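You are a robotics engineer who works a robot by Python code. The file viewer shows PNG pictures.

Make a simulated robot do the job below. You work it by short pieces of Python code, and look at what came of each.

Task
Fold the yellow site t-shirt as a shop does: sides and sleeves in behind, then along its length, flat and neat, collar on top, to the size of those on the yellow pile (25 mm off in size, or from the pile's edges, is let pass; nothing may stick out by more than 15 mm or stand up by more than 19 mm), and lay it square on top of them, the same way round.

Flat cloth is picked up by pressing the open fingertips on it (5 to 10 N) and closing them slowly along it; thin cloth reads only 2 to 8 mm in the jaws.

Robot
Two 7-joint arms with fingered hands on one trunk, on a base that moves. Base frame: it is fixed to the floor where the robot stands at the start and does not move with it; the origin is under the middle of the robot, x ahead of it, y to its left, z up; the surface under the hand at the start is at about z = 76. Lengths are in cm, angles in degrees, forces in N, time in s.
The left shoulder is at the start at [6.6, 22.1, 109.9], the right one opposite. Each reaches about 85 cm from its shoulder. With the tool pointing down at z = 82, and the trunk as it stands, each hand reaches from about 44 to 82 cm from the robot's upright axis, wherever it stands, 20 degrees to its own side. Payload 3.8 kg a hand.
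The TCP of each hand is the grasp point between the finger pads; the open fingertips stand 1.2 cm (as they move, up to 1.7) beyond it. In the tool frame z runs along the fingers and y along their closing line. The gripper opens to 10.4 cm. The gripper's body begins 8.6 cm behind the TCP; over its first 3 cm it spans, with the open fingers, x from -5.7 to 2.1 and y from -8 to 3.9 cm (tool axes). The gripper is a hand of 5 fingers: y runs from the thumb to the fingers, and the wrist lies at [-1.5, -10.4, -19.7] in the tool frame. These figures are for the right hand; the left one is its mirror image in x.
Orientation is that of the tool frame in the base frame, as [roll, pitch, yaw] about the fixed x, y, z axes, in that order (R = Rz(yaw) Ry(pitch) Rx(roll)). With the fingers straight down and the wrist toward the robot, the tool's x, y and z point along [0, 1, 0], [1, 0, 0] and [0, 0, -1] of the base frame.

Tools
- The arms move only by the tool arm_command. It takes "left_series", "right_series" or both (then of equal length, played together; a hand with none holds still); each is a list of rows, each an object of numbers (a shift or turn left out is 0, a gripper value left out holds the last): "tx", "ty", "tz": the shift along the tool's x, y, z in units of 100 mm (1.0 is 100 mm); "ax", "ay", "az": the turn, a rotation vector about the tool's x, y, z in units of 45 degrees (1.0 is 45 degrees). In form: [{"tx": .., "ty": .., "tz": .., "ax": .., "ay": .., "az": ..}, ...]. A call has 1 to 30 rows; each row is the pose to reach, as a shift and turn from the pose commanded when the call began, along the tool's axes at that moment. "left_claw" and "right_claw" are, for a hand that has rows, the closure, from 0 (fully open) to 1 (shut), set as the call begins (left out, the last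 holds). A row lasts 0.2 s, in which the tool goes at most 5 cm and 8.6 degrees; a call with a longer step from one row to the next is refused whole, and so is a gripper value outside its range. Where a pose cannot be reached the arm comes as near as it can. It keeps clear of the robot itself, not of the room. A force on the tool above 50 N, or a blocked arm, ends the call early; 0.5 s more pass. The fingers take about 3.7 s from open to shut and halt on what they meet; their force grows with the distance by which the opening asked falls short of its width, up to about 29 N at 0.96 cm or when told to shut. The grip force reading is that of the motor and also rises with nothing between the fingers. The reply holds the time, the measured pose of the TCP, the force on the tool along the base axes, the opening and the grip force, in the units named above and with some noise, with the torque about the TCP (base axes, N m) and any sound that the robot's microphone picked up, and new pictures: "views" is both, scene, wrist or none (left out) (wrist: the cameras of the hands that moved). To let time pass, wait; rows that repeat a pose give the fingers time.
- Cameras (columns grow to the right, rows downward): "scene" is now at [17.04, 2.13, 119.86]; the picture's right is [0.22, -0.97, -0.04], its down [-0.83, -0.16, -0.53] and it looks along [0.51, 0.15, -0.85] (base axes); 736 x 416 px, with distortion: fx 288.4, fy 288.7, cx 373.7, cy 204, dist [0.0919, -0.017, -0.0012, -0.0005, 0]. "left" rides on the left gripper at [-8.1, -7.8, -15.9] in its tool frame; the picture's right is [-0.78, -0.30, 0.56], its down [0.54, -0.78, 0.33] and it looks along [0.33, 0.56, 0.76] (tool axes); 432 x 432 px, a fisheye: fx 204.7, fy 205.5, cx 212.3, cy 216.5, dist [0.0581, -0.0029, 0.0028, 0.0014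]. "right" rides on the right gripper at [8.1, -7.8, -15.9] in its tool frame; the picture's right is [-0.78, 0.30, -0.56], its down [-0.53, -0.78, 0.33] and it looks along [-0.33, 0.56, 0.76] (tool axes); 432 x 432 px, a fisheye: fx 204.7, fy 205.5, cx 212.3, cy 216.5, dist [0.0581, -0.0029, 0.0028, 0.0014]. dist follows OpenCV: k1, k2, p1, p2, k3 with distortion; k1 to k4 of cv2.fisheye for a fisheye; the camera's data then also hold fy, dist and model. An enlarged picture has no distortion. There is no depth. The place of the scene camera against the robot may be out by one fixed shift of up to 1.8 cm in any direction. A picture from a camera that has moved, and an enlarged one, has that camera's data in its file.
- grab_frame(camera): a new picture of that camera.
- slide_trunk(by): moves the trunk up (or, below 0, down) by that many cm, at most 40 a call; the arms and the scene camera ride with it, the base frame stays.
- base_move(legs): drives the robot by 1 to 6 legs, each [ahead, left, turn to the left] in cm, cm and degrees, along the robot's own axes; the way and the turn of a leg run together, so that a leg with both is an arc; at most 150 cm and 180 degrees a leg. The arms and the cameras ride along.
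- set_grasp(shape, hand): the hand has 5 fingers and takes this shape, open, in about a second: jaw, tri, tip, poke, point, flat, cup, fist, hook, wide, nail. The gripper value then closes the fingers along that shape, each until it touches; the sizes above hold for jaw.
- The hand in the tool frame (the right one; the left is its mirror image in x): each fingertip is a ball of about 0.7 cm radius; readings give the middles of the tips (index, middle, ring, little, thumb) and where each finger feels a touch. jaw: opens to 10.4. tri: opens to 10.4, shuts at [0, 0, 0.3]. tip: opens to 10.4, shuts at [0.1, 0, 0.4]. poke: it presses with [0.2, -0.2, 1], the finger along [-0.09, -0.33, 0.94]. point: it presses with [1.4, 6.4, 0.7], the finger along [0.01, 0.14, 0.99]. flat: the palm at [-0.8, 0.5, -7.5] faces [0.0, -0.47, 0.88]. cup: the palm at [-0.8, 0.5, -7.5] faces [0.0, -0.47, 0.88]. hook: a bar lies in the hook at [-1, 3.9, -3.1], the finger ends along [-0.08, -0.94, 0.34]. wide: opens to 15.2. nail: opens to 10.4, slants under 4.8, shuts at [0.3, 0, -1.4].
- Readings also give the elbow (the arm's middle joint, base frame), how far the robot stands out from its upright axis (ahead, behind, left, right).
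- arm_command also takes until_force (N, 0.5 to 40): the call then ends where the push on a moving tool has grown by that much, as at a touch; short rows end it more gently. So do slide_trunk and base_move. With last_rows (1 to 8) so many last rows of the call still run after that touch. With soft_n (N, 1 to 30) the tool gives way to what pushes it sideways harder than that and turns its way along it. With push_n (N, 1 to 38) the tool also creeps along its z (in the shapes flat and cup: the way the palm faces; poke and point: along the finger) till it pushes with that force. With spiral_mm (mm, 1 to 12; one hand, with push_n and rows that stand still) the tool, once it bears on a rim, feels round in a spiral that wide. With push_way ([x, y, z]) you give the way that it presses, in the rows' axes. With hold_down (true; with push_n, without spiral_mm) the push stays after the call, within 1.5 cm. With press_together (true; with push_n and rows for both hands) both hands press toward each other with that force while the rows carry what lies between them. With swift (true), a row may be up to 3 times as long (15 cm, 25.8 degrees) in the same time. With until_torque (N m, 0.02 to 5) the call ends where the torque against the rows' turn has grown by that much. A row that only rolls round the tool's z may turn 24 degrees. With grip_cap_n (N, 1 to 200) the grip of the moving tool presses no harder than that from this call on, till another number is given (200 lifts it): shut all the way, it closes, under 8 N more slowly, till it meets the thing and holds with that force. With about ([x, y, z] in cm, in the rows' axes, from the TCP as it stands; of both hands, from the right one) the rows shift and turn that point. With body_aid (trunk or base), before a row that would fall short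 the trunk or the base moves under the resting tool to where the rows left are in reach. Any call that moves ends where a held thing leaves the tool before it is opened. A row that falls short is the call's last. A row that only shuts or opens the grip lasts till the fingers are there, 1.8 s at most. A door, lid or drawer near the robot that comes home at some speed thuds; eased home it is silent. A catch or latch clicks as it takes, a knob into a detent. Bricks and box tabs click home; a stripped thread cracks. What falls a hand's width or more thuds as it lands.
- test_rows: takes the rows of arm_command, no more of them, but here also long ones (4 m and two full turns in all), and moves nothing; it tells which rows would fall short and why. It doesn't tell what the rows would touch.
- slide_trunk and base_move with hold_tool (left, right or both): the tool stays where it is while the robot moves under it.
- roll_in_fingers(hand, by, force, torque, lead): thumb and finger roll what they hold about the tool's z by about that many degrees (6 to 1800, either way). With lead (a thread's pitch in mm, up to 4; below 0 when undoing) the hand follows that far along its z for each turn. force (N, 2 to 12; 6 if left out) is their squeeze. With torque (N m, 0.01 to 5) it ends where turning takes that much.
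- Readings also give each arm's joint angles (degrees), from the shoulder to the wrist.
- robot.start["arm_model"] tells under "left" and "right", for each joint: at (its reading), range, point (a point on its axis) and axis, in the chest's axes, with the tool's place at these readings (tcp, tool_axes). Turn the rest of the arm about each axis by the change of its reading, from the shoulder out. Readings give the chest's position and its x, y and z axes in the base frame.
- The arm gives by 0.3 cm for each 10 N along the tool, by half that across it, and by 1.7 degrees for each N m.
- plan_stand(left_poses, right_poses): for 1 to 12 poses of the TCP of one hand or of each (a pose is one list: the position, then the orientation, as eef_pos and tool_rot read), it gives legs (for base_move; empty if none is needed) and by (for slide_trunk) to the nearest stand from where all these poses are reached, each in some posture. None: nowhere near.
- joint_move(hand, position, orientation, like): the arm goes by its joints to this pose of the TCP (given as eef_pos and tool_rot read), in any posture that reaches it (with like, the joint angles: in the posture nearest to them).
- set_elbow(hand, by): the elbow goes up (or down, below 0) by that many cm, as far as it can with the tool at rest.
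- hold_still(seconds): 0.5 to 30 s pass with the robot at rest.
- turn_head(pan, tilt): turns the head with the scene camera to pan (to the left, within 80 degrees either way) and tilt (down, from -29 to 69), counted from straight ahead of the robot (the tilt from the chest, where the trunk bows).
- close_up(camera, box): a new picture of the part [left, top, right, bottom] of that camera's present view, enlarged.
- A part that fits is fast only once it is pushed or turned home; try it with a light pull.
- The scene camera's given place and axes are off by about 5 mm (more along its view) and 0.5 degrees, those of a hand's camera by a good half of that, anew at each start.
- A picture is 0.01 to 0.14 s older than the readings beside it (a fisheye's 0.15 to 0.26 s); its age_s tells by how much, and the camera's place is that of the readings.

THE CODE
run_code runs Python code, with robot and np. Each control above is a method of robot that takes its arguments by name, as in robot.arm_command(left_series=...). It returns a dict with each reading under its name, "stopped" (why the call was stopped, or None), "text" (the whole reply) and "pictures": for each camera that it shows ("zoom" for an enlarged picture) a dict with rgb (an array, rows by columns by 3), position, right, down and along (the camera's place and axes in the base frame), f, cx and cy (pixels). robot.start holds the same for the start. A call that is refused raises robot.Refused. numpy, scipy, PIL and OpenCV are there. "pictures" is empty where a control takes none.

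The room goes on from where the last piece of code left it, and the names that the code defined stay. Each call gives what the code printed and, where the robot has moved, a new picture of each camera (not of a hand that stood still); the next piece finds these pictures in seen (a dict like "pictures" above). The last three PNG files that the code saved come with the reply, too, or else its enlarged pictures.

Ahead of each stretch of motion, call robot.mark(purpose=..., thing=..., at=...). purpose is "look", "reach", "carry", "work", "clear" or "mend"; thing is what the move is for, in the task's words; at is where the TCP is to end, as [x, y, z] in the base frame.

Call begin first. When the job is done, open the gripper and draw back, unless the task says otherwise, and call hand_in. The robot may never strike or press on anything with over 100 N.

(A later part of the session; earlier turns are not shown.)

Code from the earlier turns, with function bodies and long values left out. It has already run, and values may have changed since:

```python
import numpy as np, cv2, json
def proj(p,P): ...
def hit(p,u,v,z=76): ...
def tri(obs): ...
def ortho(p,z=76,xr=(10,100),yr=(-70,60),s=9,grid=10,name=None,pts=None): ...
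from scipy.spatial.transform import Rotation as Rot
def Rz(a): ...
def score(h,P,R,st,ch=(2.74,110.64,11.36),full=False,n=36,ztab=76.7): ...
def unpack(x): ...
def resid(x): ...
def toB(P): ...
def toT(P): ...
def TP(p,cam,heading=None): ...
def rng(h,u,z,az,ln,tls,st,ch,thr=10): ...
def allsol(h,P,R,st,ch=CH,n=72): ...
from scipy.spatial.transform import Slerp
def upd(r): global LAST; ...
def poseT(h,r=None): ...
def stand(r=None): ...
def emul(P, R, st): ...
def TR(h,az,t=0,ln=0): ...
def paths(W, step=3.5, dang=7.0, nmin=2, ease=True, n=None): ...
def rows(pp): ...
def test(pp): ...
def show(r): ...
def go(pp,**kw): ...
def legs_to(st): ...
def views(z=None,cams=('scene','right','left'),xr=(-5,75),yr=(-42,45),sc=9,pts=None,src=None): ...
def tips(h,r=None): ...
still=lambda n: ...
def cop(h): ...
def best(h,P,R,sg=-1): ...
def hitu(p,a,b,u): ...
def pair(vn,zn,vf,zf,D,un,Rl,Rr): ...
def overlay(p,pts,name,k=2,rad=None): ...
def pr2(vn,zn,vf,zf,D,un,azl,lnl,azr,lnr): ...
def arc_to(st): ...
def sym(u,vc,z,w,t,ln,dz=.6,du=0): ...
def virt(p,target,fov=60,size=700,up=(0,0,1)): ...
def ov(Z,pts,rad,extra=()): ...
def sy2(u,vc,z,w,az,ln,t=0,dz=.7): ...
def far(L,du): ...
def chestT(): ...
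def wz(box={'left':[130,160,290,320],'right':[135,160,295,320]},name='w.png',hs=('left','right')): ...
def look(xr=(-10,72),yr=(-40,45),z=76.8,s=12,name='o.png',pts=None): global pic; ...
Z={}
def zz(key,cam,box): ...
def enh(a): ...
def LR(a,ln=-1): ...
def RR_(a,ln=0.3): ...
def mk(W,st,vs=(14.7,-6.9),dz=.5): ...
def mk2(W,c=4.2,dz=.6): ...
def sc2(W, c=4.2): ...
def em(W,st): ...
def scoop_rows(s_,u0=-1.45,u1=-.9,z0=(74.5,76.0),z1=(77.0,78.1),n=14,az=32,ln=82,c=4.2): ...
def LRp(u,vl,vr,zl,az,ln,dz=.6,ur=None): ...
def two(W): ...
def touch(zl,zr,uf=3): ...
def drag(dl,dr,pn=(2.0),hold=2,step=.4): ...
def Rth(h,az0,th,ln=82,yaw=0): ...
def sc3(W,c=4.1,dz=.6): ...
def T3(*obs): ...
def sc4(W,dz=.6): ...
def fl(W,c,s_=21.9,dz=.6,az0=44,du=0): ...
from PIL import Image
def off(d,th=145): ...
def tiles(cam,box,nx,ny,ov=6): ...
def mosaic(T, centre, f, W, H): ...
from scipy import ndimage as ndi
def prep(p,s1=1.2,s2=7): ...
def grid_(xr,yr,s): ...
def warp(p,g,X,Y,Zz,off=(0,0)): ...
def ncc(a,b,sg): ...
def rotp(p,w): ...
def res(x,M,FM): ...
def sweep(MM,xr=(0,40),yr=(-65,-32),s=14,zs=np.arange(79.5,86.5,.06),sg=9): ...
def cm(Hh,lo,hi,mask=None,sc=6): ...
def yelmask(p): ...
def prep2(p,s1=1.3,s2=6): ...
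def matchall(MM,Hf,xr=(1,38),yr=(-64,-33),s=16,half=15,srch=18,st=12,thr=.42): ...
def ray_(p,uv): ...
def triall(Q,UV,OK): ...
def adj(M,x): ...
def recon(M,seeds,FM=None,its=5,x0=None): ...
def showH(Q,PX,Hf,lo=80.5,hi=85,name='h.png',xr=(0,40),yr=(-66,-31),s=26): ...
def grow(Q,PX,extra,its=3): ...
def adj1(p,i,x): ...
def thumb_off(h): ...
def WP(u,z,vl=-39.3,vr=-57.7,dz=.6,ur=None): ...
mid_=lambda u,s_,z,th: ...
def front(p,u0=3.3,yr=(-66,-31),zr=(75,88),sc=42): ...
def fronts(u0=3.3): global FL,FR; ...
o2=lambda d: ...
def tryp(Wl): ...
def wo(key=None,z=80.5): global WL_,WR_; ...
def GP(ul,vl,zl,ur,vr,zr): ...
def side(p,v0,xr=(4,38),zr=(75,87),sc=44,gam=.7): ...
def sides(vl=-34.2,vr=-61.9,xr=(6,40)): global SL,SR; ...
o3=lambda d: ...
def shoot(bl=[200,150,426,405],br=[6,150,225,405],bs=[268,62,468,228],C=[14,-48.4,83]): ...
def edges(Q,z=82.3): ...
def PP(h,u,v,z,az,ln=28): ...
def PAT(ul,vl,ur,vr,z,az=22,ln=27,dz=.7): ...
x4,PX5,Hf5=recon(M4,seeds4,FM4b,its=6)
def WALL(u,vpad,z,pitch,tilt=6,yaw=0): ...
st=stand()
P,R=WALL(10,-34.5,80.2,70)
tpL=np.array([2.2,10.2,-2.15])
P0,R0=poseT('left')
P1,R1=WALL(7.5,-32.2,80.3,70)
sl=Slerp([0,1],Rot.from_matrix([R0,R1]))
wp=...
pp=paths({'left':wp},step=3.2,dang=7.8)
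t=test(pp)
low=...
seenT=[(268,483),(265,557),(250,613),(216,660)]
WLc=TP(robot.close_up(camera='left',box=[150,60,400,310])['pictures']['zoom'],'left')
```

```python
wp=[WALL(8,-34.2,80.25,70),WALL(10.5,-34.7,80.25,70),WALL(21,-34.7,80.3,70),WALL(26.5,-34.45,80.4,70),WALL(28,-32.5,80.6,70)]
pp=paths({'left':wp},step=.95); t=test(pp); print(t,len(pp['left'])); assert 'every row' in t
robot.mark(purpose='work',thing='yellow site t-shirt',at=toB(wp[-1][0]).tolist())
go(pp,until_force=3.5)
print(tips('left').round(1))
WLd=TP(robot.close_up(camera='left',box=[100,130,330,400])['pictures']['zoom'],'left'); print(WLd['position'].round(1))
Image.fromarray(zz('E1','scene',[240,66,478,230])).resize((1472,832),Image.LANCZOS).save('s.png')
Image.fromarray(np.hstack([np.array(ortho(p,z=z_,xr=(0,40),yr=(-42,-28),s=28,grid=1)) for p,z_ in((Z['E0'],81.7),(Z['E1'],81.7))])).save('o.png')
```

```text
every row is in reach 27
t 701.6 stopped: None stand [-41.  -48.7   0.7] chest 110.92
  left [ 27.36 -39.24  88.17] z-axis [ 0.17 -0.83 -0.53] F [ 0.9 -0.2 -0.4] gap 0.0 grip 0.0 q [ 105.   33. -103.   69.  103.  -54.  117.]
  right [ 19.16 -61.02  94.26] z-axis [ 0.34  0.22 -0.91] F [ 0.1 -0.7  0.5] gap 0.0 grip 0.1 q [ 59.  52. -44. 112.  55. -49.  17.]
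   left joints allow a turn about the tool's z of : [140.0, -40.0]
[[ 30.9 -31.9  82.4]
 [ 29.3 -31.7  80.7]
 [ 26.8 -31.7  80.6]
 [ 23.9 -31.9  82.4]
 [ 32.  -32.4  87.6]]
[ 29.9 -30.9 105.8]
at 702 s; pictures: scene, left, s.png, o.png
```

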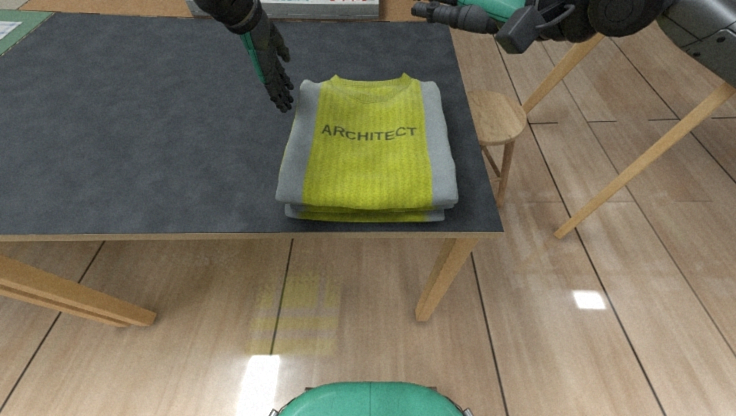

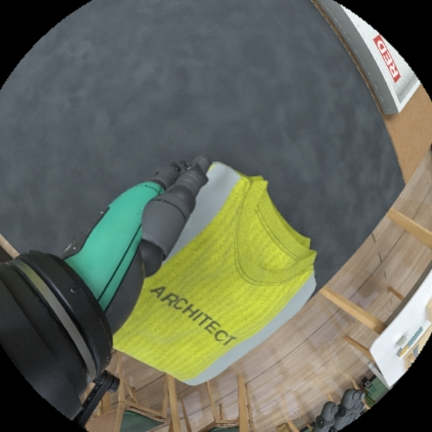

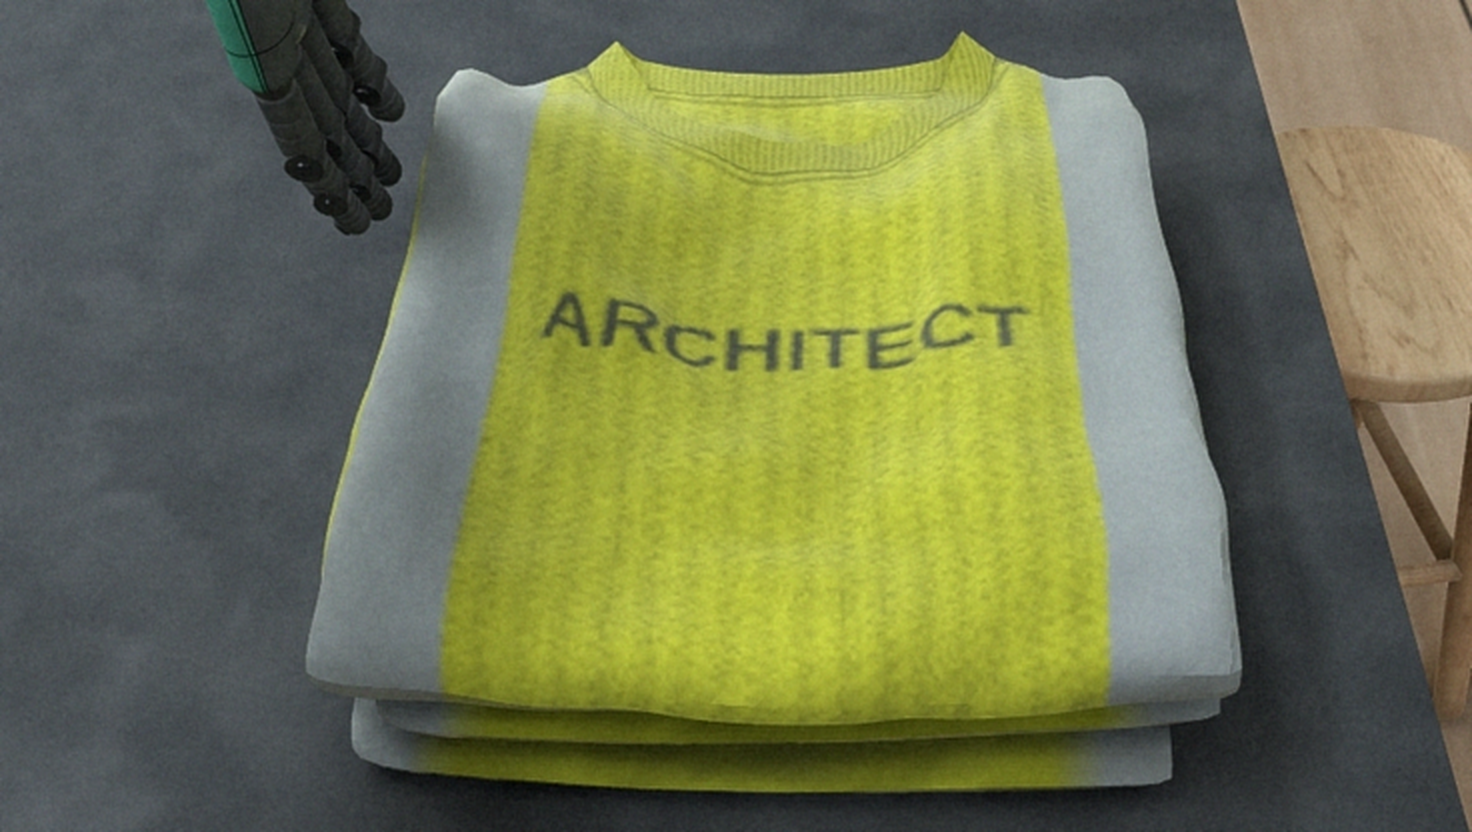

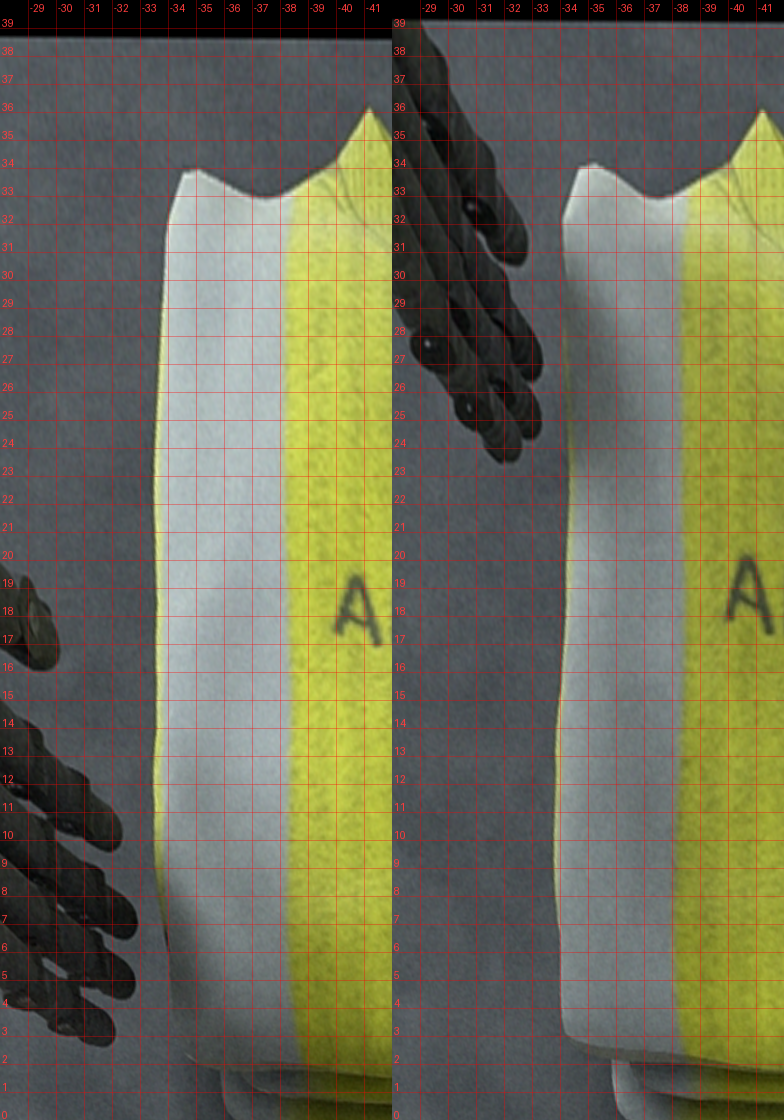

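```python
P0,R0=poseT('left'); P1,R1=LRp(19,-36,-61,93.6,33,24)[0]
sl=Slerp([0,1],Rot.from_matrix([R0,R1]))
wp=[(np.array(p)-sl(f).as_matrix()@tpL,sl(f).as_matrix()) for f,p in((.1,[28,-30.5,85.5]),(.5,[28,-33,93]))]+[(P1,R1)]
pp=paths({'left':wp},step=3.2,dang=7.8); t=test(pp); print(t,len(pp['left'])); assert 'every row' in t
robot.mark(purpose='clear',thing='yellow site t-shirt',at=toB(P1).tolist())
go(pp)
M5=shoot(bl=[200,150,426,405],br=[6,150,225,410])
```

```text
every row is in reach 18
t 705.6 stopped: None stand [-41.  -48.7   0.7] chest 111.0
  left [ 18.96 -36.03  93.61] z-axis [ 0.34 -0.22 -0.91] F [ 1.6 -0.5 -0.2] gap 0.0 grip 0.1 q [ 124.   58. -121.  111.   53.  -20.   50.]
  right [ 19.17 -61.01  94.23] z-axis [ 0.34  0.22 -0.92] F [-0.  -0.6  0.7] gap 0.0 grip 0.1 q [ 59.  52. -44. 111.  55. -49.  17.]
   left joints allow a turn about the tool's z of : [0.0, -150.0]
at 706 s; pictures: scene, left, mL.png, mR.png, mS.png
```

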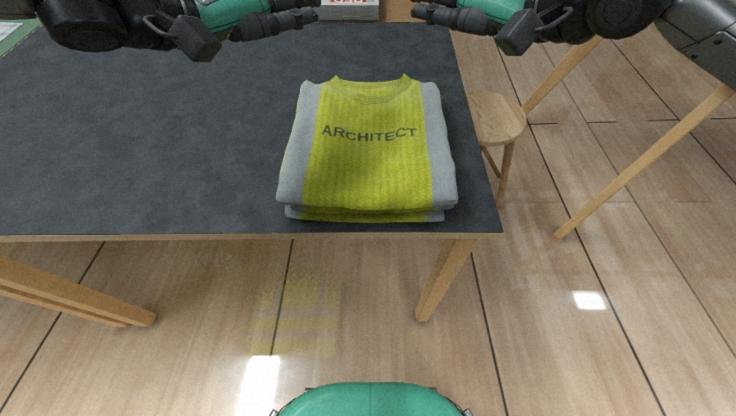

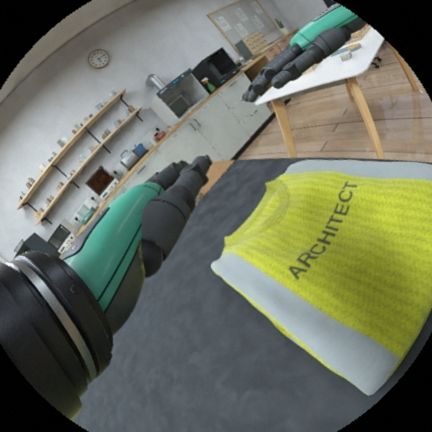

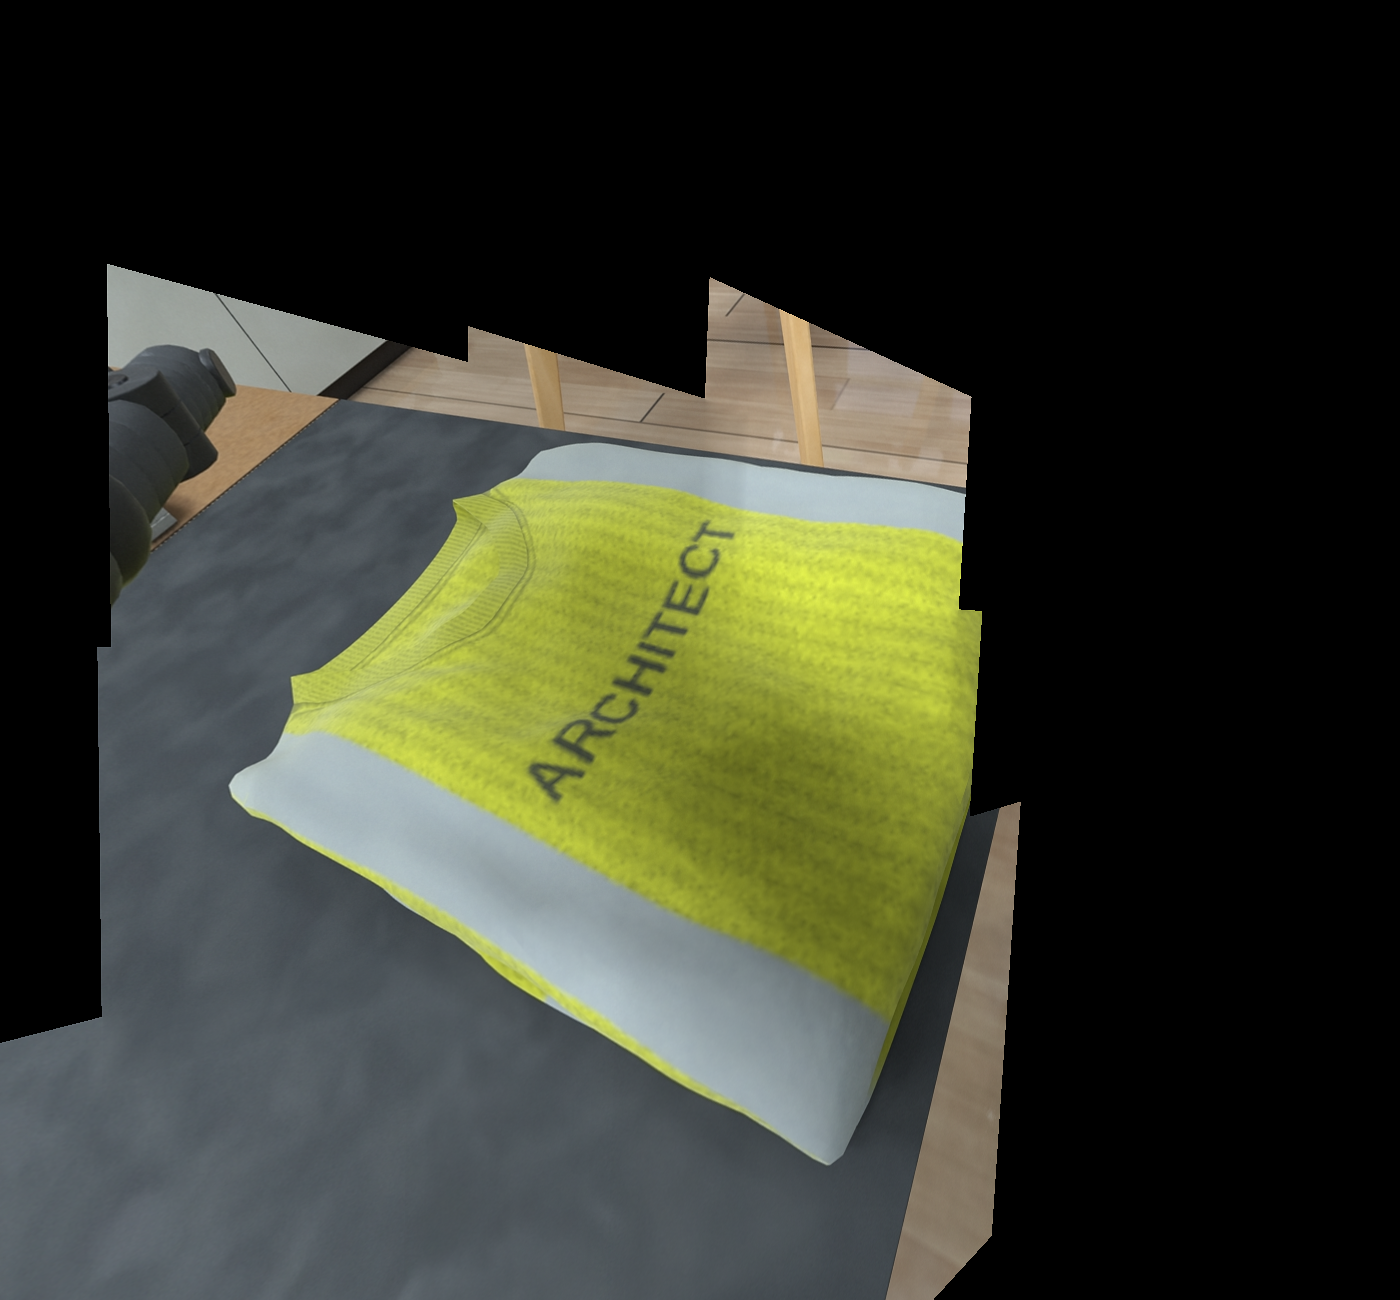

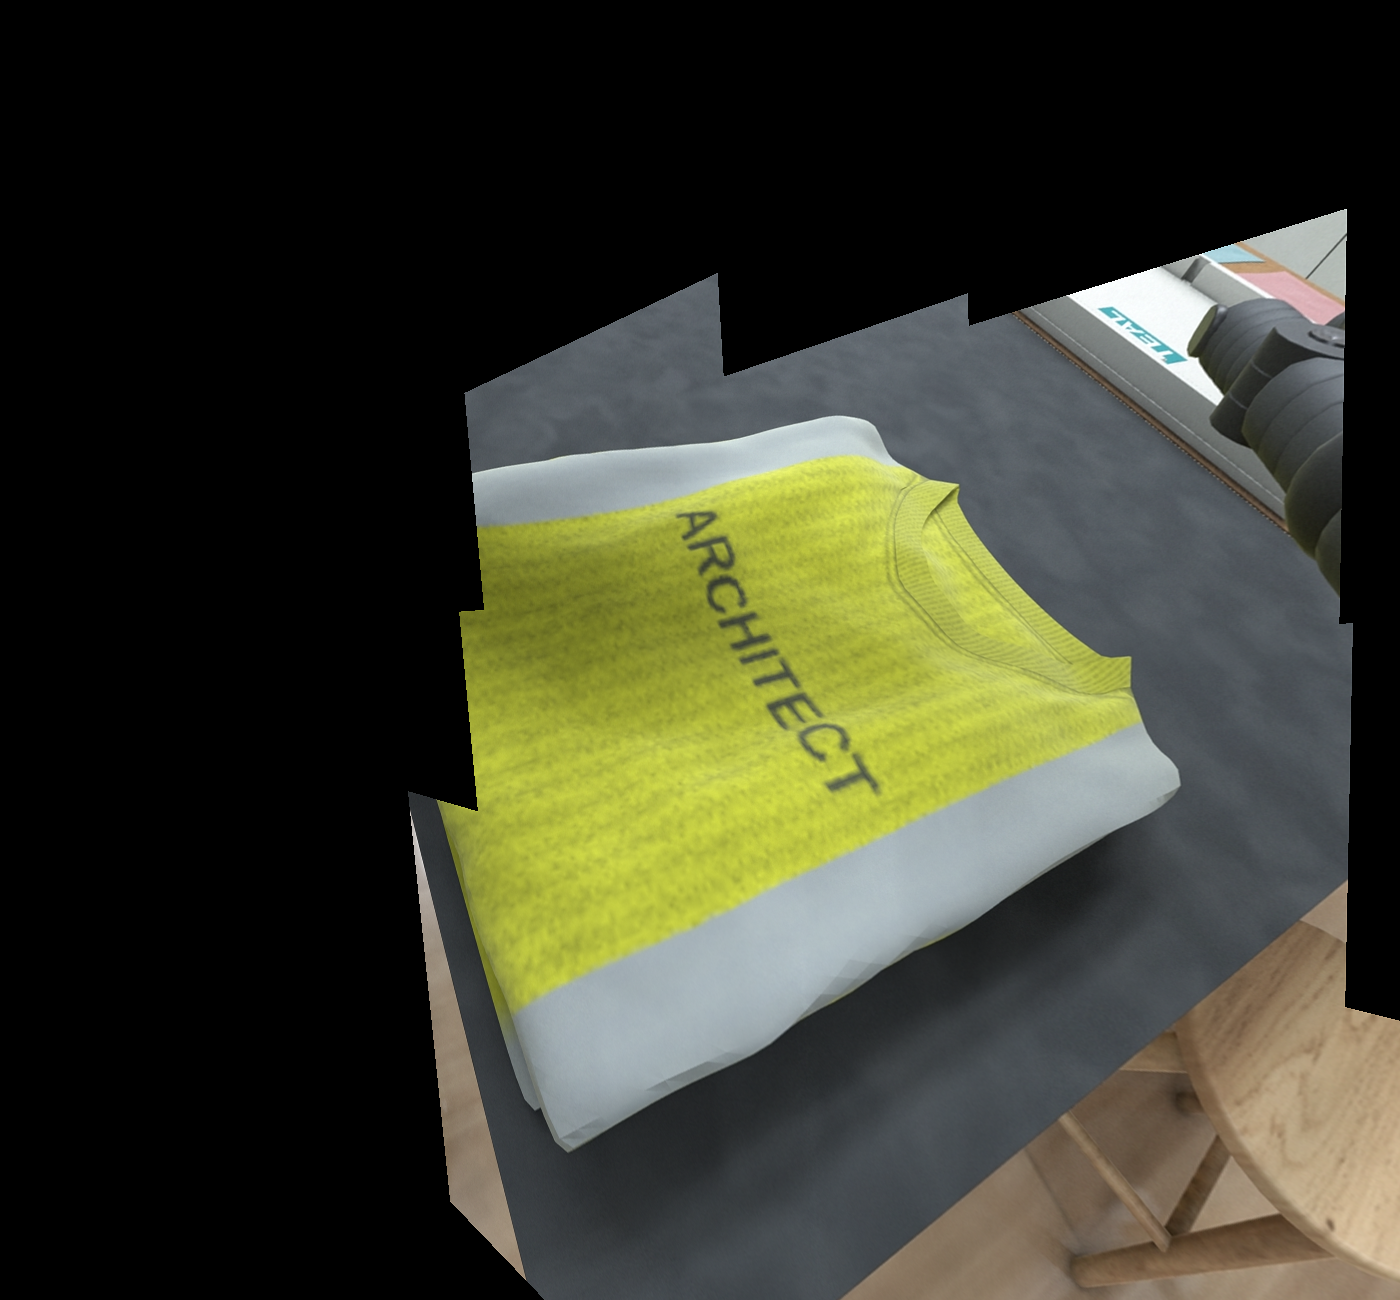

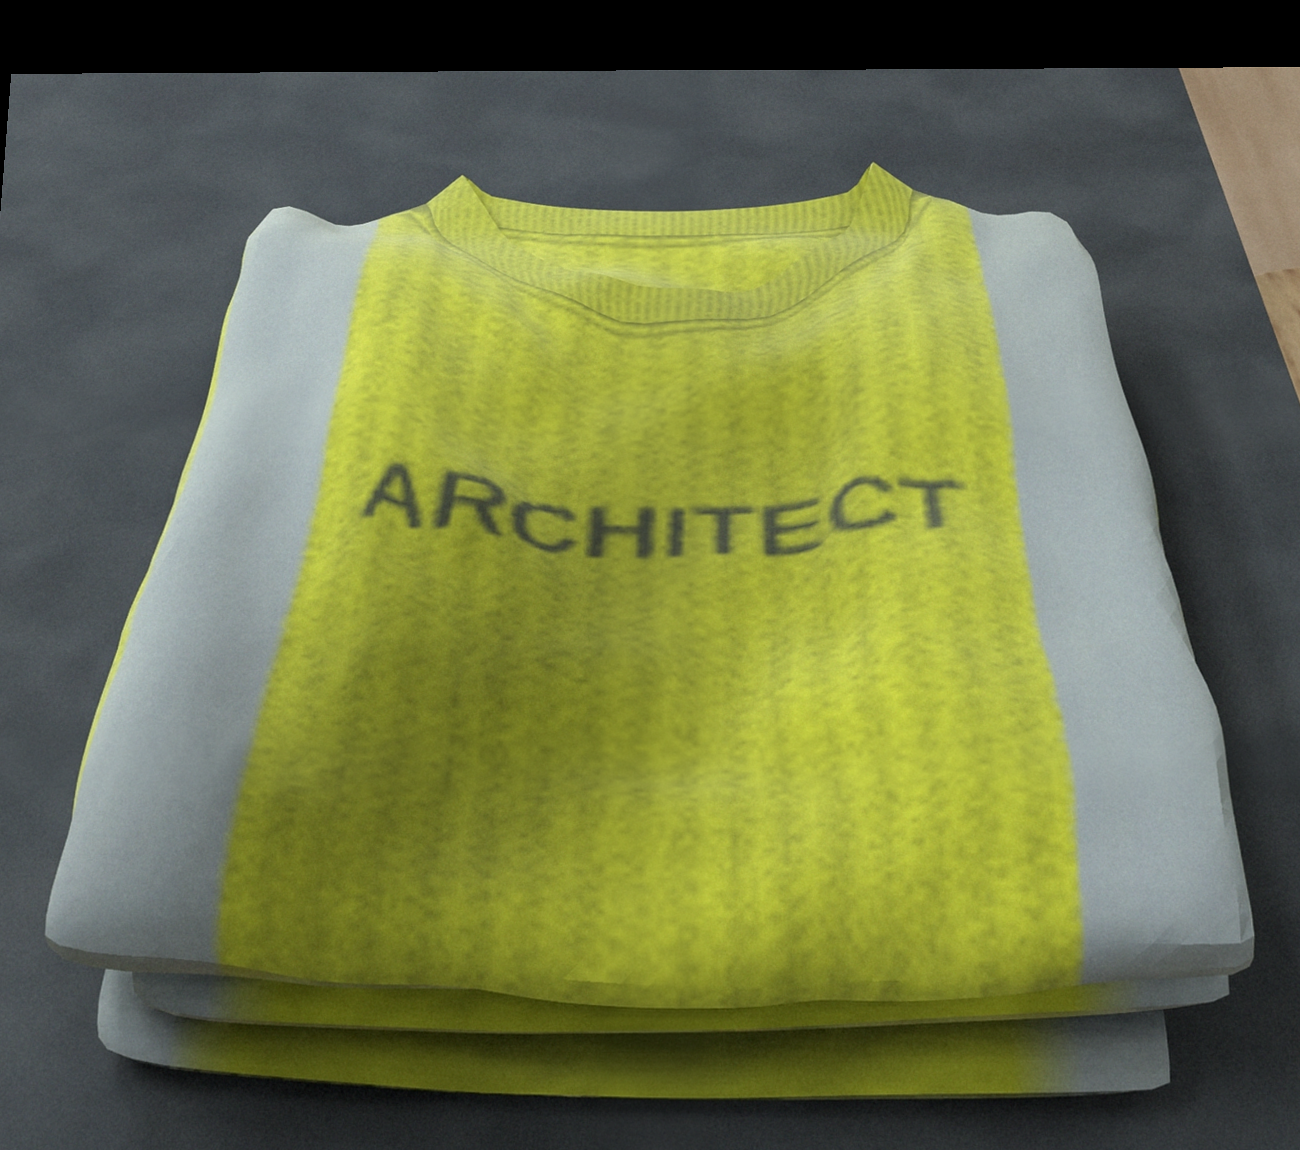

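```python
FM5={'Ltip':((291,678),(959,484),(462,176)),'Rtip':((453,500),(1131,657),(873,163)),'Lstripe':((285,732),(902,466),(378,219)),'Rstripe':((516,479),(1141,721),(968,208)),'Afoot':((556,800),(680,513),(366,515)),'Tfoot':((730,536),(835,792),(941,527)),'plow':(None,(535,1110),(1166,1081)),'Lsh':((230,785),(872,424),(280,208)),'Lnear':((828,1164),None,(47,940)),'Rnear':(None,(568,1151),(1249,962))}
FM5b={k_:v for k_,v in FM5.items() if k_ not in('Lsh','Lnear','Rnear')}
x5,PX6,Hf6=recon(M5,PX5[::12],FM5b,its=5,x0=x4); Q5=adj(M5,x5); print(x5.round(1)); showH(Q5,PX6,Hf6,hi=85.6); print(np.percentile(PX6[:,2],[0,10,25,50,75,90,100]).round(2))
for n,f in FM5.items(): print(n,tri([(Q5[c],*t) for c,t in zip('LRS',f) if t])[0].round(1))
edges(Q5,z=81.7)
# upper bound of the stripes' height: the far camera's silhouette
def bound(Q,n,vs):
    p=Q[n]; g=p['rgb'].astype('f4'); out=[]
    for u in range(8,34,4):
        row=[]
        for v in vs:
            zs_=np.arange(81,87,.05); a,b,_=proj(p,np.c_[np.full_like(zs_,u),np.full_like(zs_,v),zs_]); c=ndi.map_coordinates(g[...,1],[b,a],order=1)
            k=np.argmax(-np.gradient(ndi.gaussian_filter1d(c,1.5))); row.append(round(float(zs_[k]),1))
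        out.append((u,row))
    return out
print('left stripe bound',bound(Q5,'R',(-35,-36,-37)))
Image.fromarray(np.hstack([np.array(ortho(Q5[n],z=82,xr=(-2,40),yr=(-67,-30),s=20,grid=5)) for n in 'LR'])).save('o.png')
```

```text
0 1091 1081 0.01
1 1094 1086 0.008
2 1102 1093 0.007
3 1114 1103 0.007
4 1105 1097 0.007
[-1.2  0.   0.5 -0.1 -0.5  1.   0.3  0.5  0.2  0.4  0.3 -0.8  0.6 -0.4 -0.6 -0.3  0.3 -0.2]
[80.31 81.12 81.81 82.23 82.76 83.15 83.59]
Ltip [ 37.7 -41.   80.7]
Rtip [ 37.4 -56.2  81.2]
Lstripe [ 34.9 -38.2  80.7]
Rstripe [ 34.3 -59.3  81.3]
Afoot [ 16.7 -40.2  82.9]
Tfoot [ 16.2 -56.5  82.7]
plow [  2.  -61.1  77.1]
Lsh [ 34.2 -34.8  81.7]
Lnear [  3.  -34.1  81.7]
Rnear [  2.8 -62.6  81. ]
u    [4, 7, 10, 13, 16, 19, 22, 25, 28, 31]
left [np.float64(-34.1), np.float64(-34.0), np.float64(-34.0), np.float64(-33.9), np.float64(-34.0), np.float64(-34.2), np.float64(-34.3), np.float64(-34.3), np.float64(-34.3), np.float64(-34.2)]
right [np.float64(-62.6), np.float64(-62.7), np.float64(-62.8), np.float64(-62.8), np.float64(-62.7), np.float64(-62.9), np.float64(-62.8), np.float64(-62.8), np.float64(-62.8), np.float64(-62.9)]
width [28.5 28.7 28.8 28.9 28.7 28.7 28.5 28.5 28.5 28.7]
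[  2.8 -35.5 105.4] [  3.6 -61.1 105.5]
left stripe bound [(8, [83.5, 84.3, 85.2]), (12, [83.6, 84.4, 85.2]), (16, [83.3, 84.1, 84.9]), (20, [82.9, 83.7, 84.5]), (24, [82.8, 83.7, 84.7]), (28, [83.1, 84.0, 84.9]), (32, [82.7, 83.2, 83.4])]
at 706 s; pictures: h.png, o.png
```

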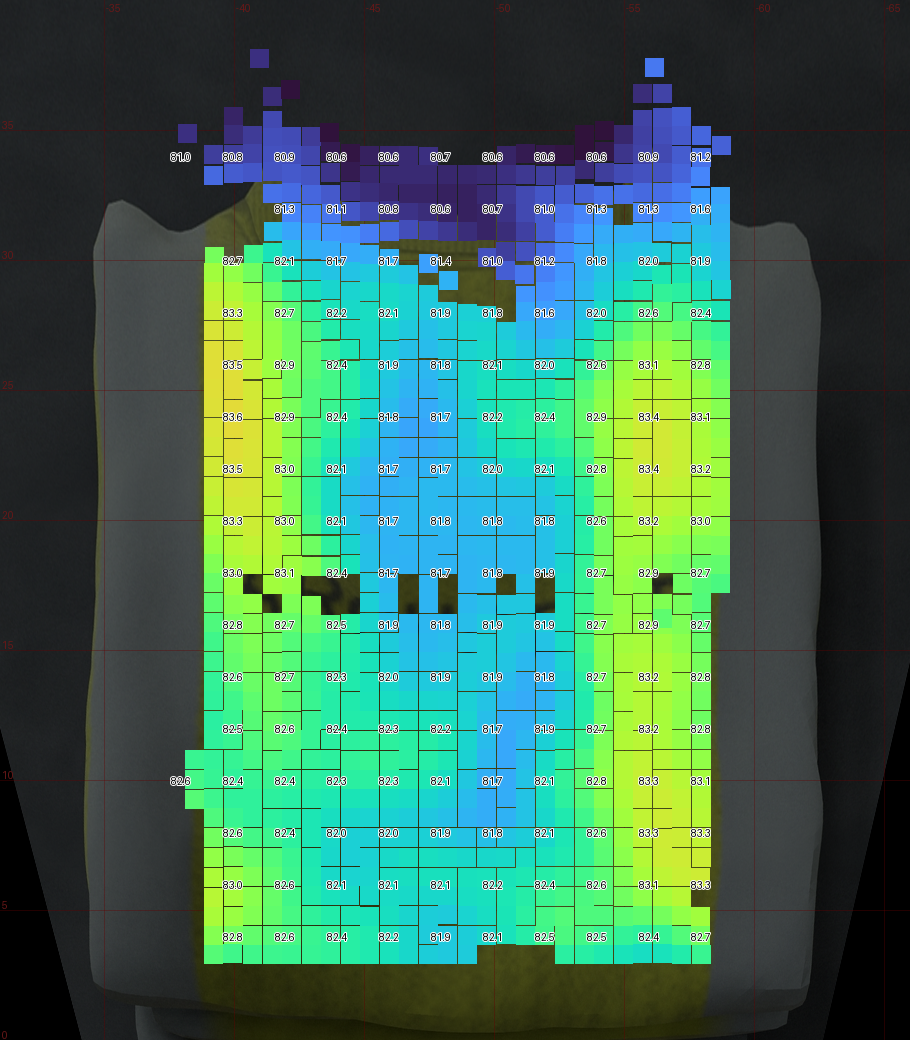

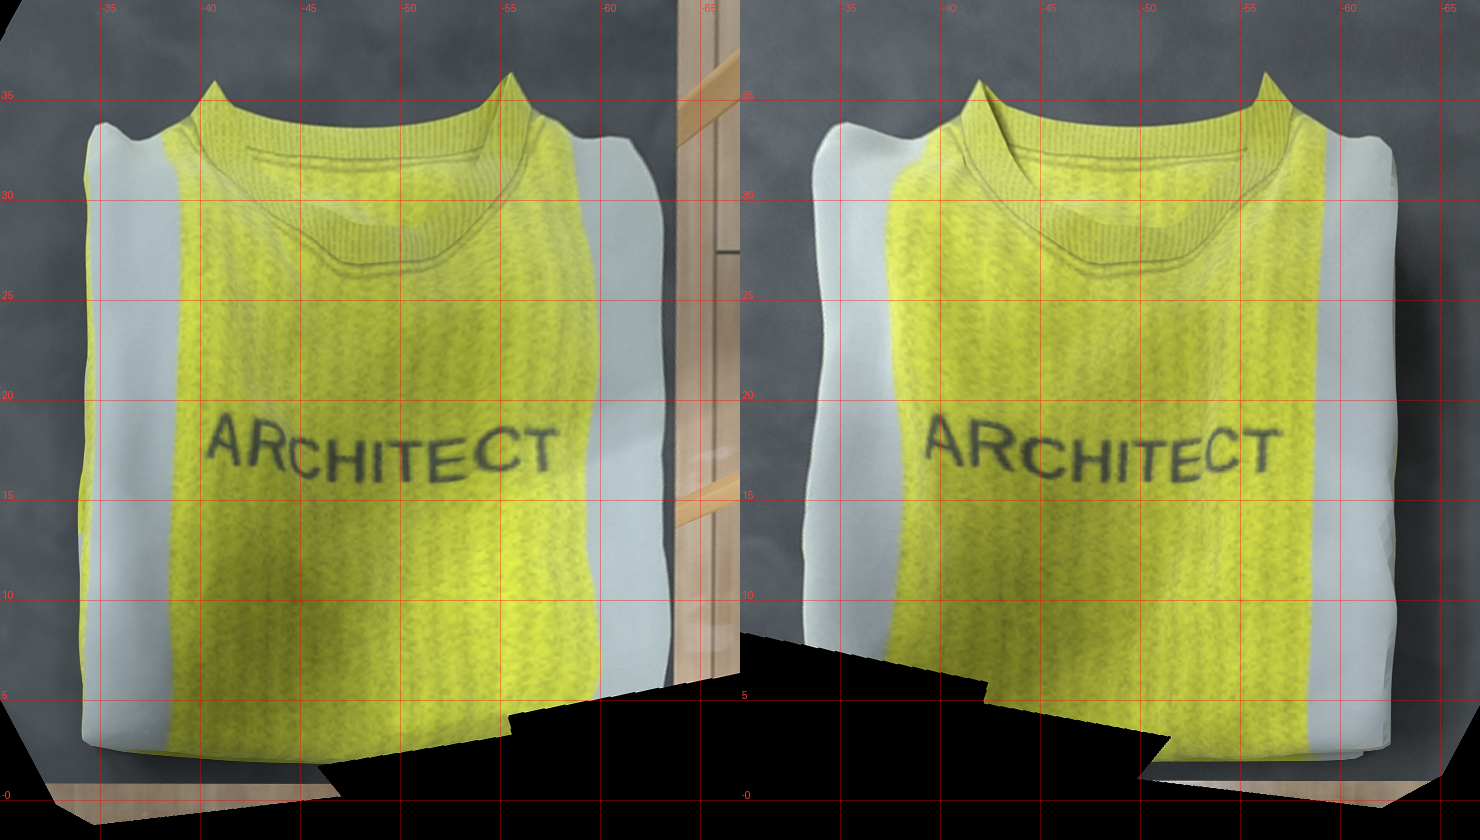

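```python
W=two([LRp(17,-27,-70,101,33,28)])
pp=paths(W,step=2.6); t=test(pp); print(t); assert 'every row' in t
robot.mark(purpose='clear',thing='yellow site t-shirt',at=toB(W['left'][0][0]).tolist())
go(pp,left_claw=0,right_claw=0)
Image.fromarray(zz('END','scene',[220,50,520,240])).resize((1472,832),Image.LANCZOS).save('s.png')
```

```text
every row is in reach
t 707.5 stopped: None stand [-41.  -48.7   0.7] chest 110.86
  left [ 16.99 -27.   101.08] z-axis [ 0.4  -0.26 -0.88] F [ 1.2 -0.  -0.6] gap 0.0 grip 0.1 q [ 134.   76. -120.  114.   90.  -23.    8.]
  right [ 17.   -69.96 101.64] z-axis [ 0.4   0.26 -0.88] F [ 0.  -0.8  0.4] gap 0.0 grip 0.1 q [ 57.  70. -33. 115.  78. -44.   5.]
   left joints allow a turn about the tool's z of : [0.0, 0.0]
   right joints allow a turn about the tool's z of : [160.0, -170.0]
at 708 s; pictures: scene, right, left, s.png
```

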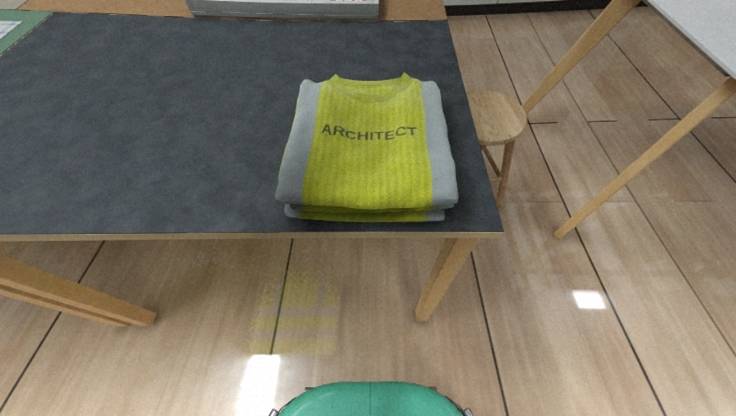

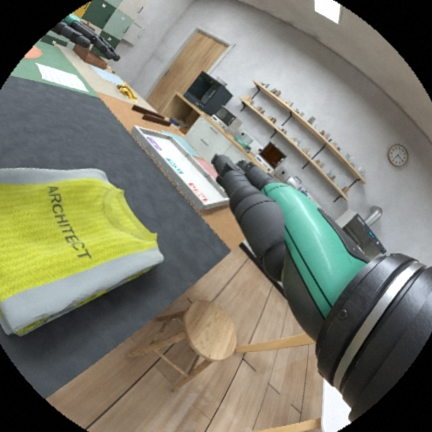

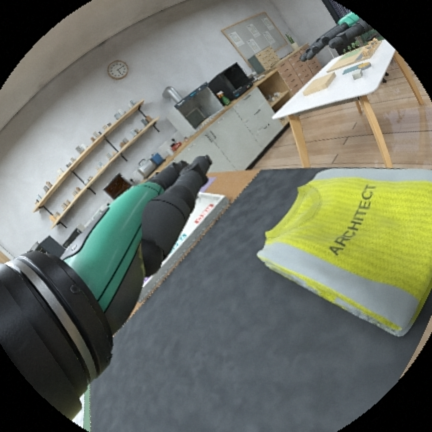

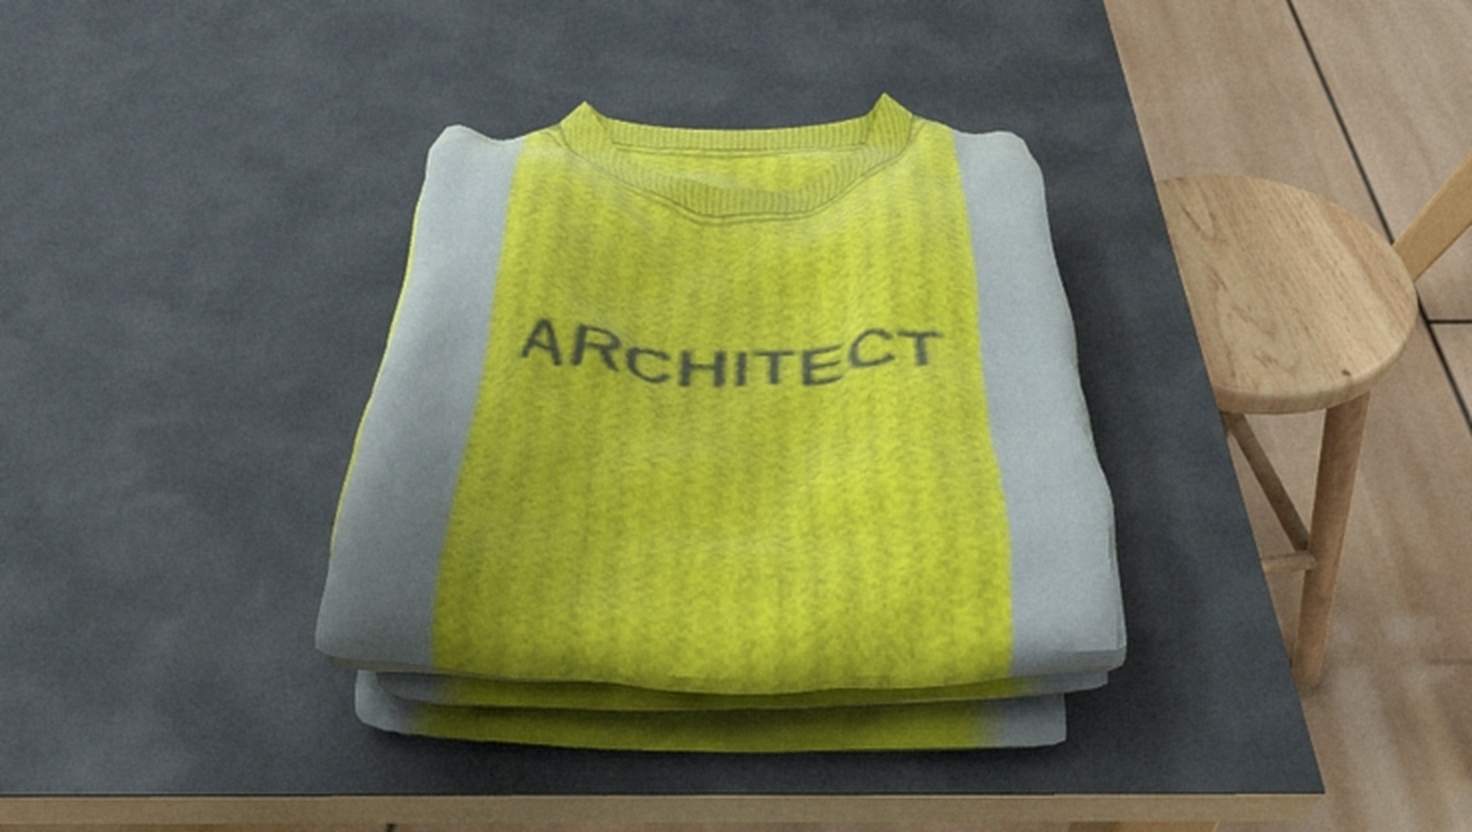

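Request:
hand_in()

```text
Handed in.
```

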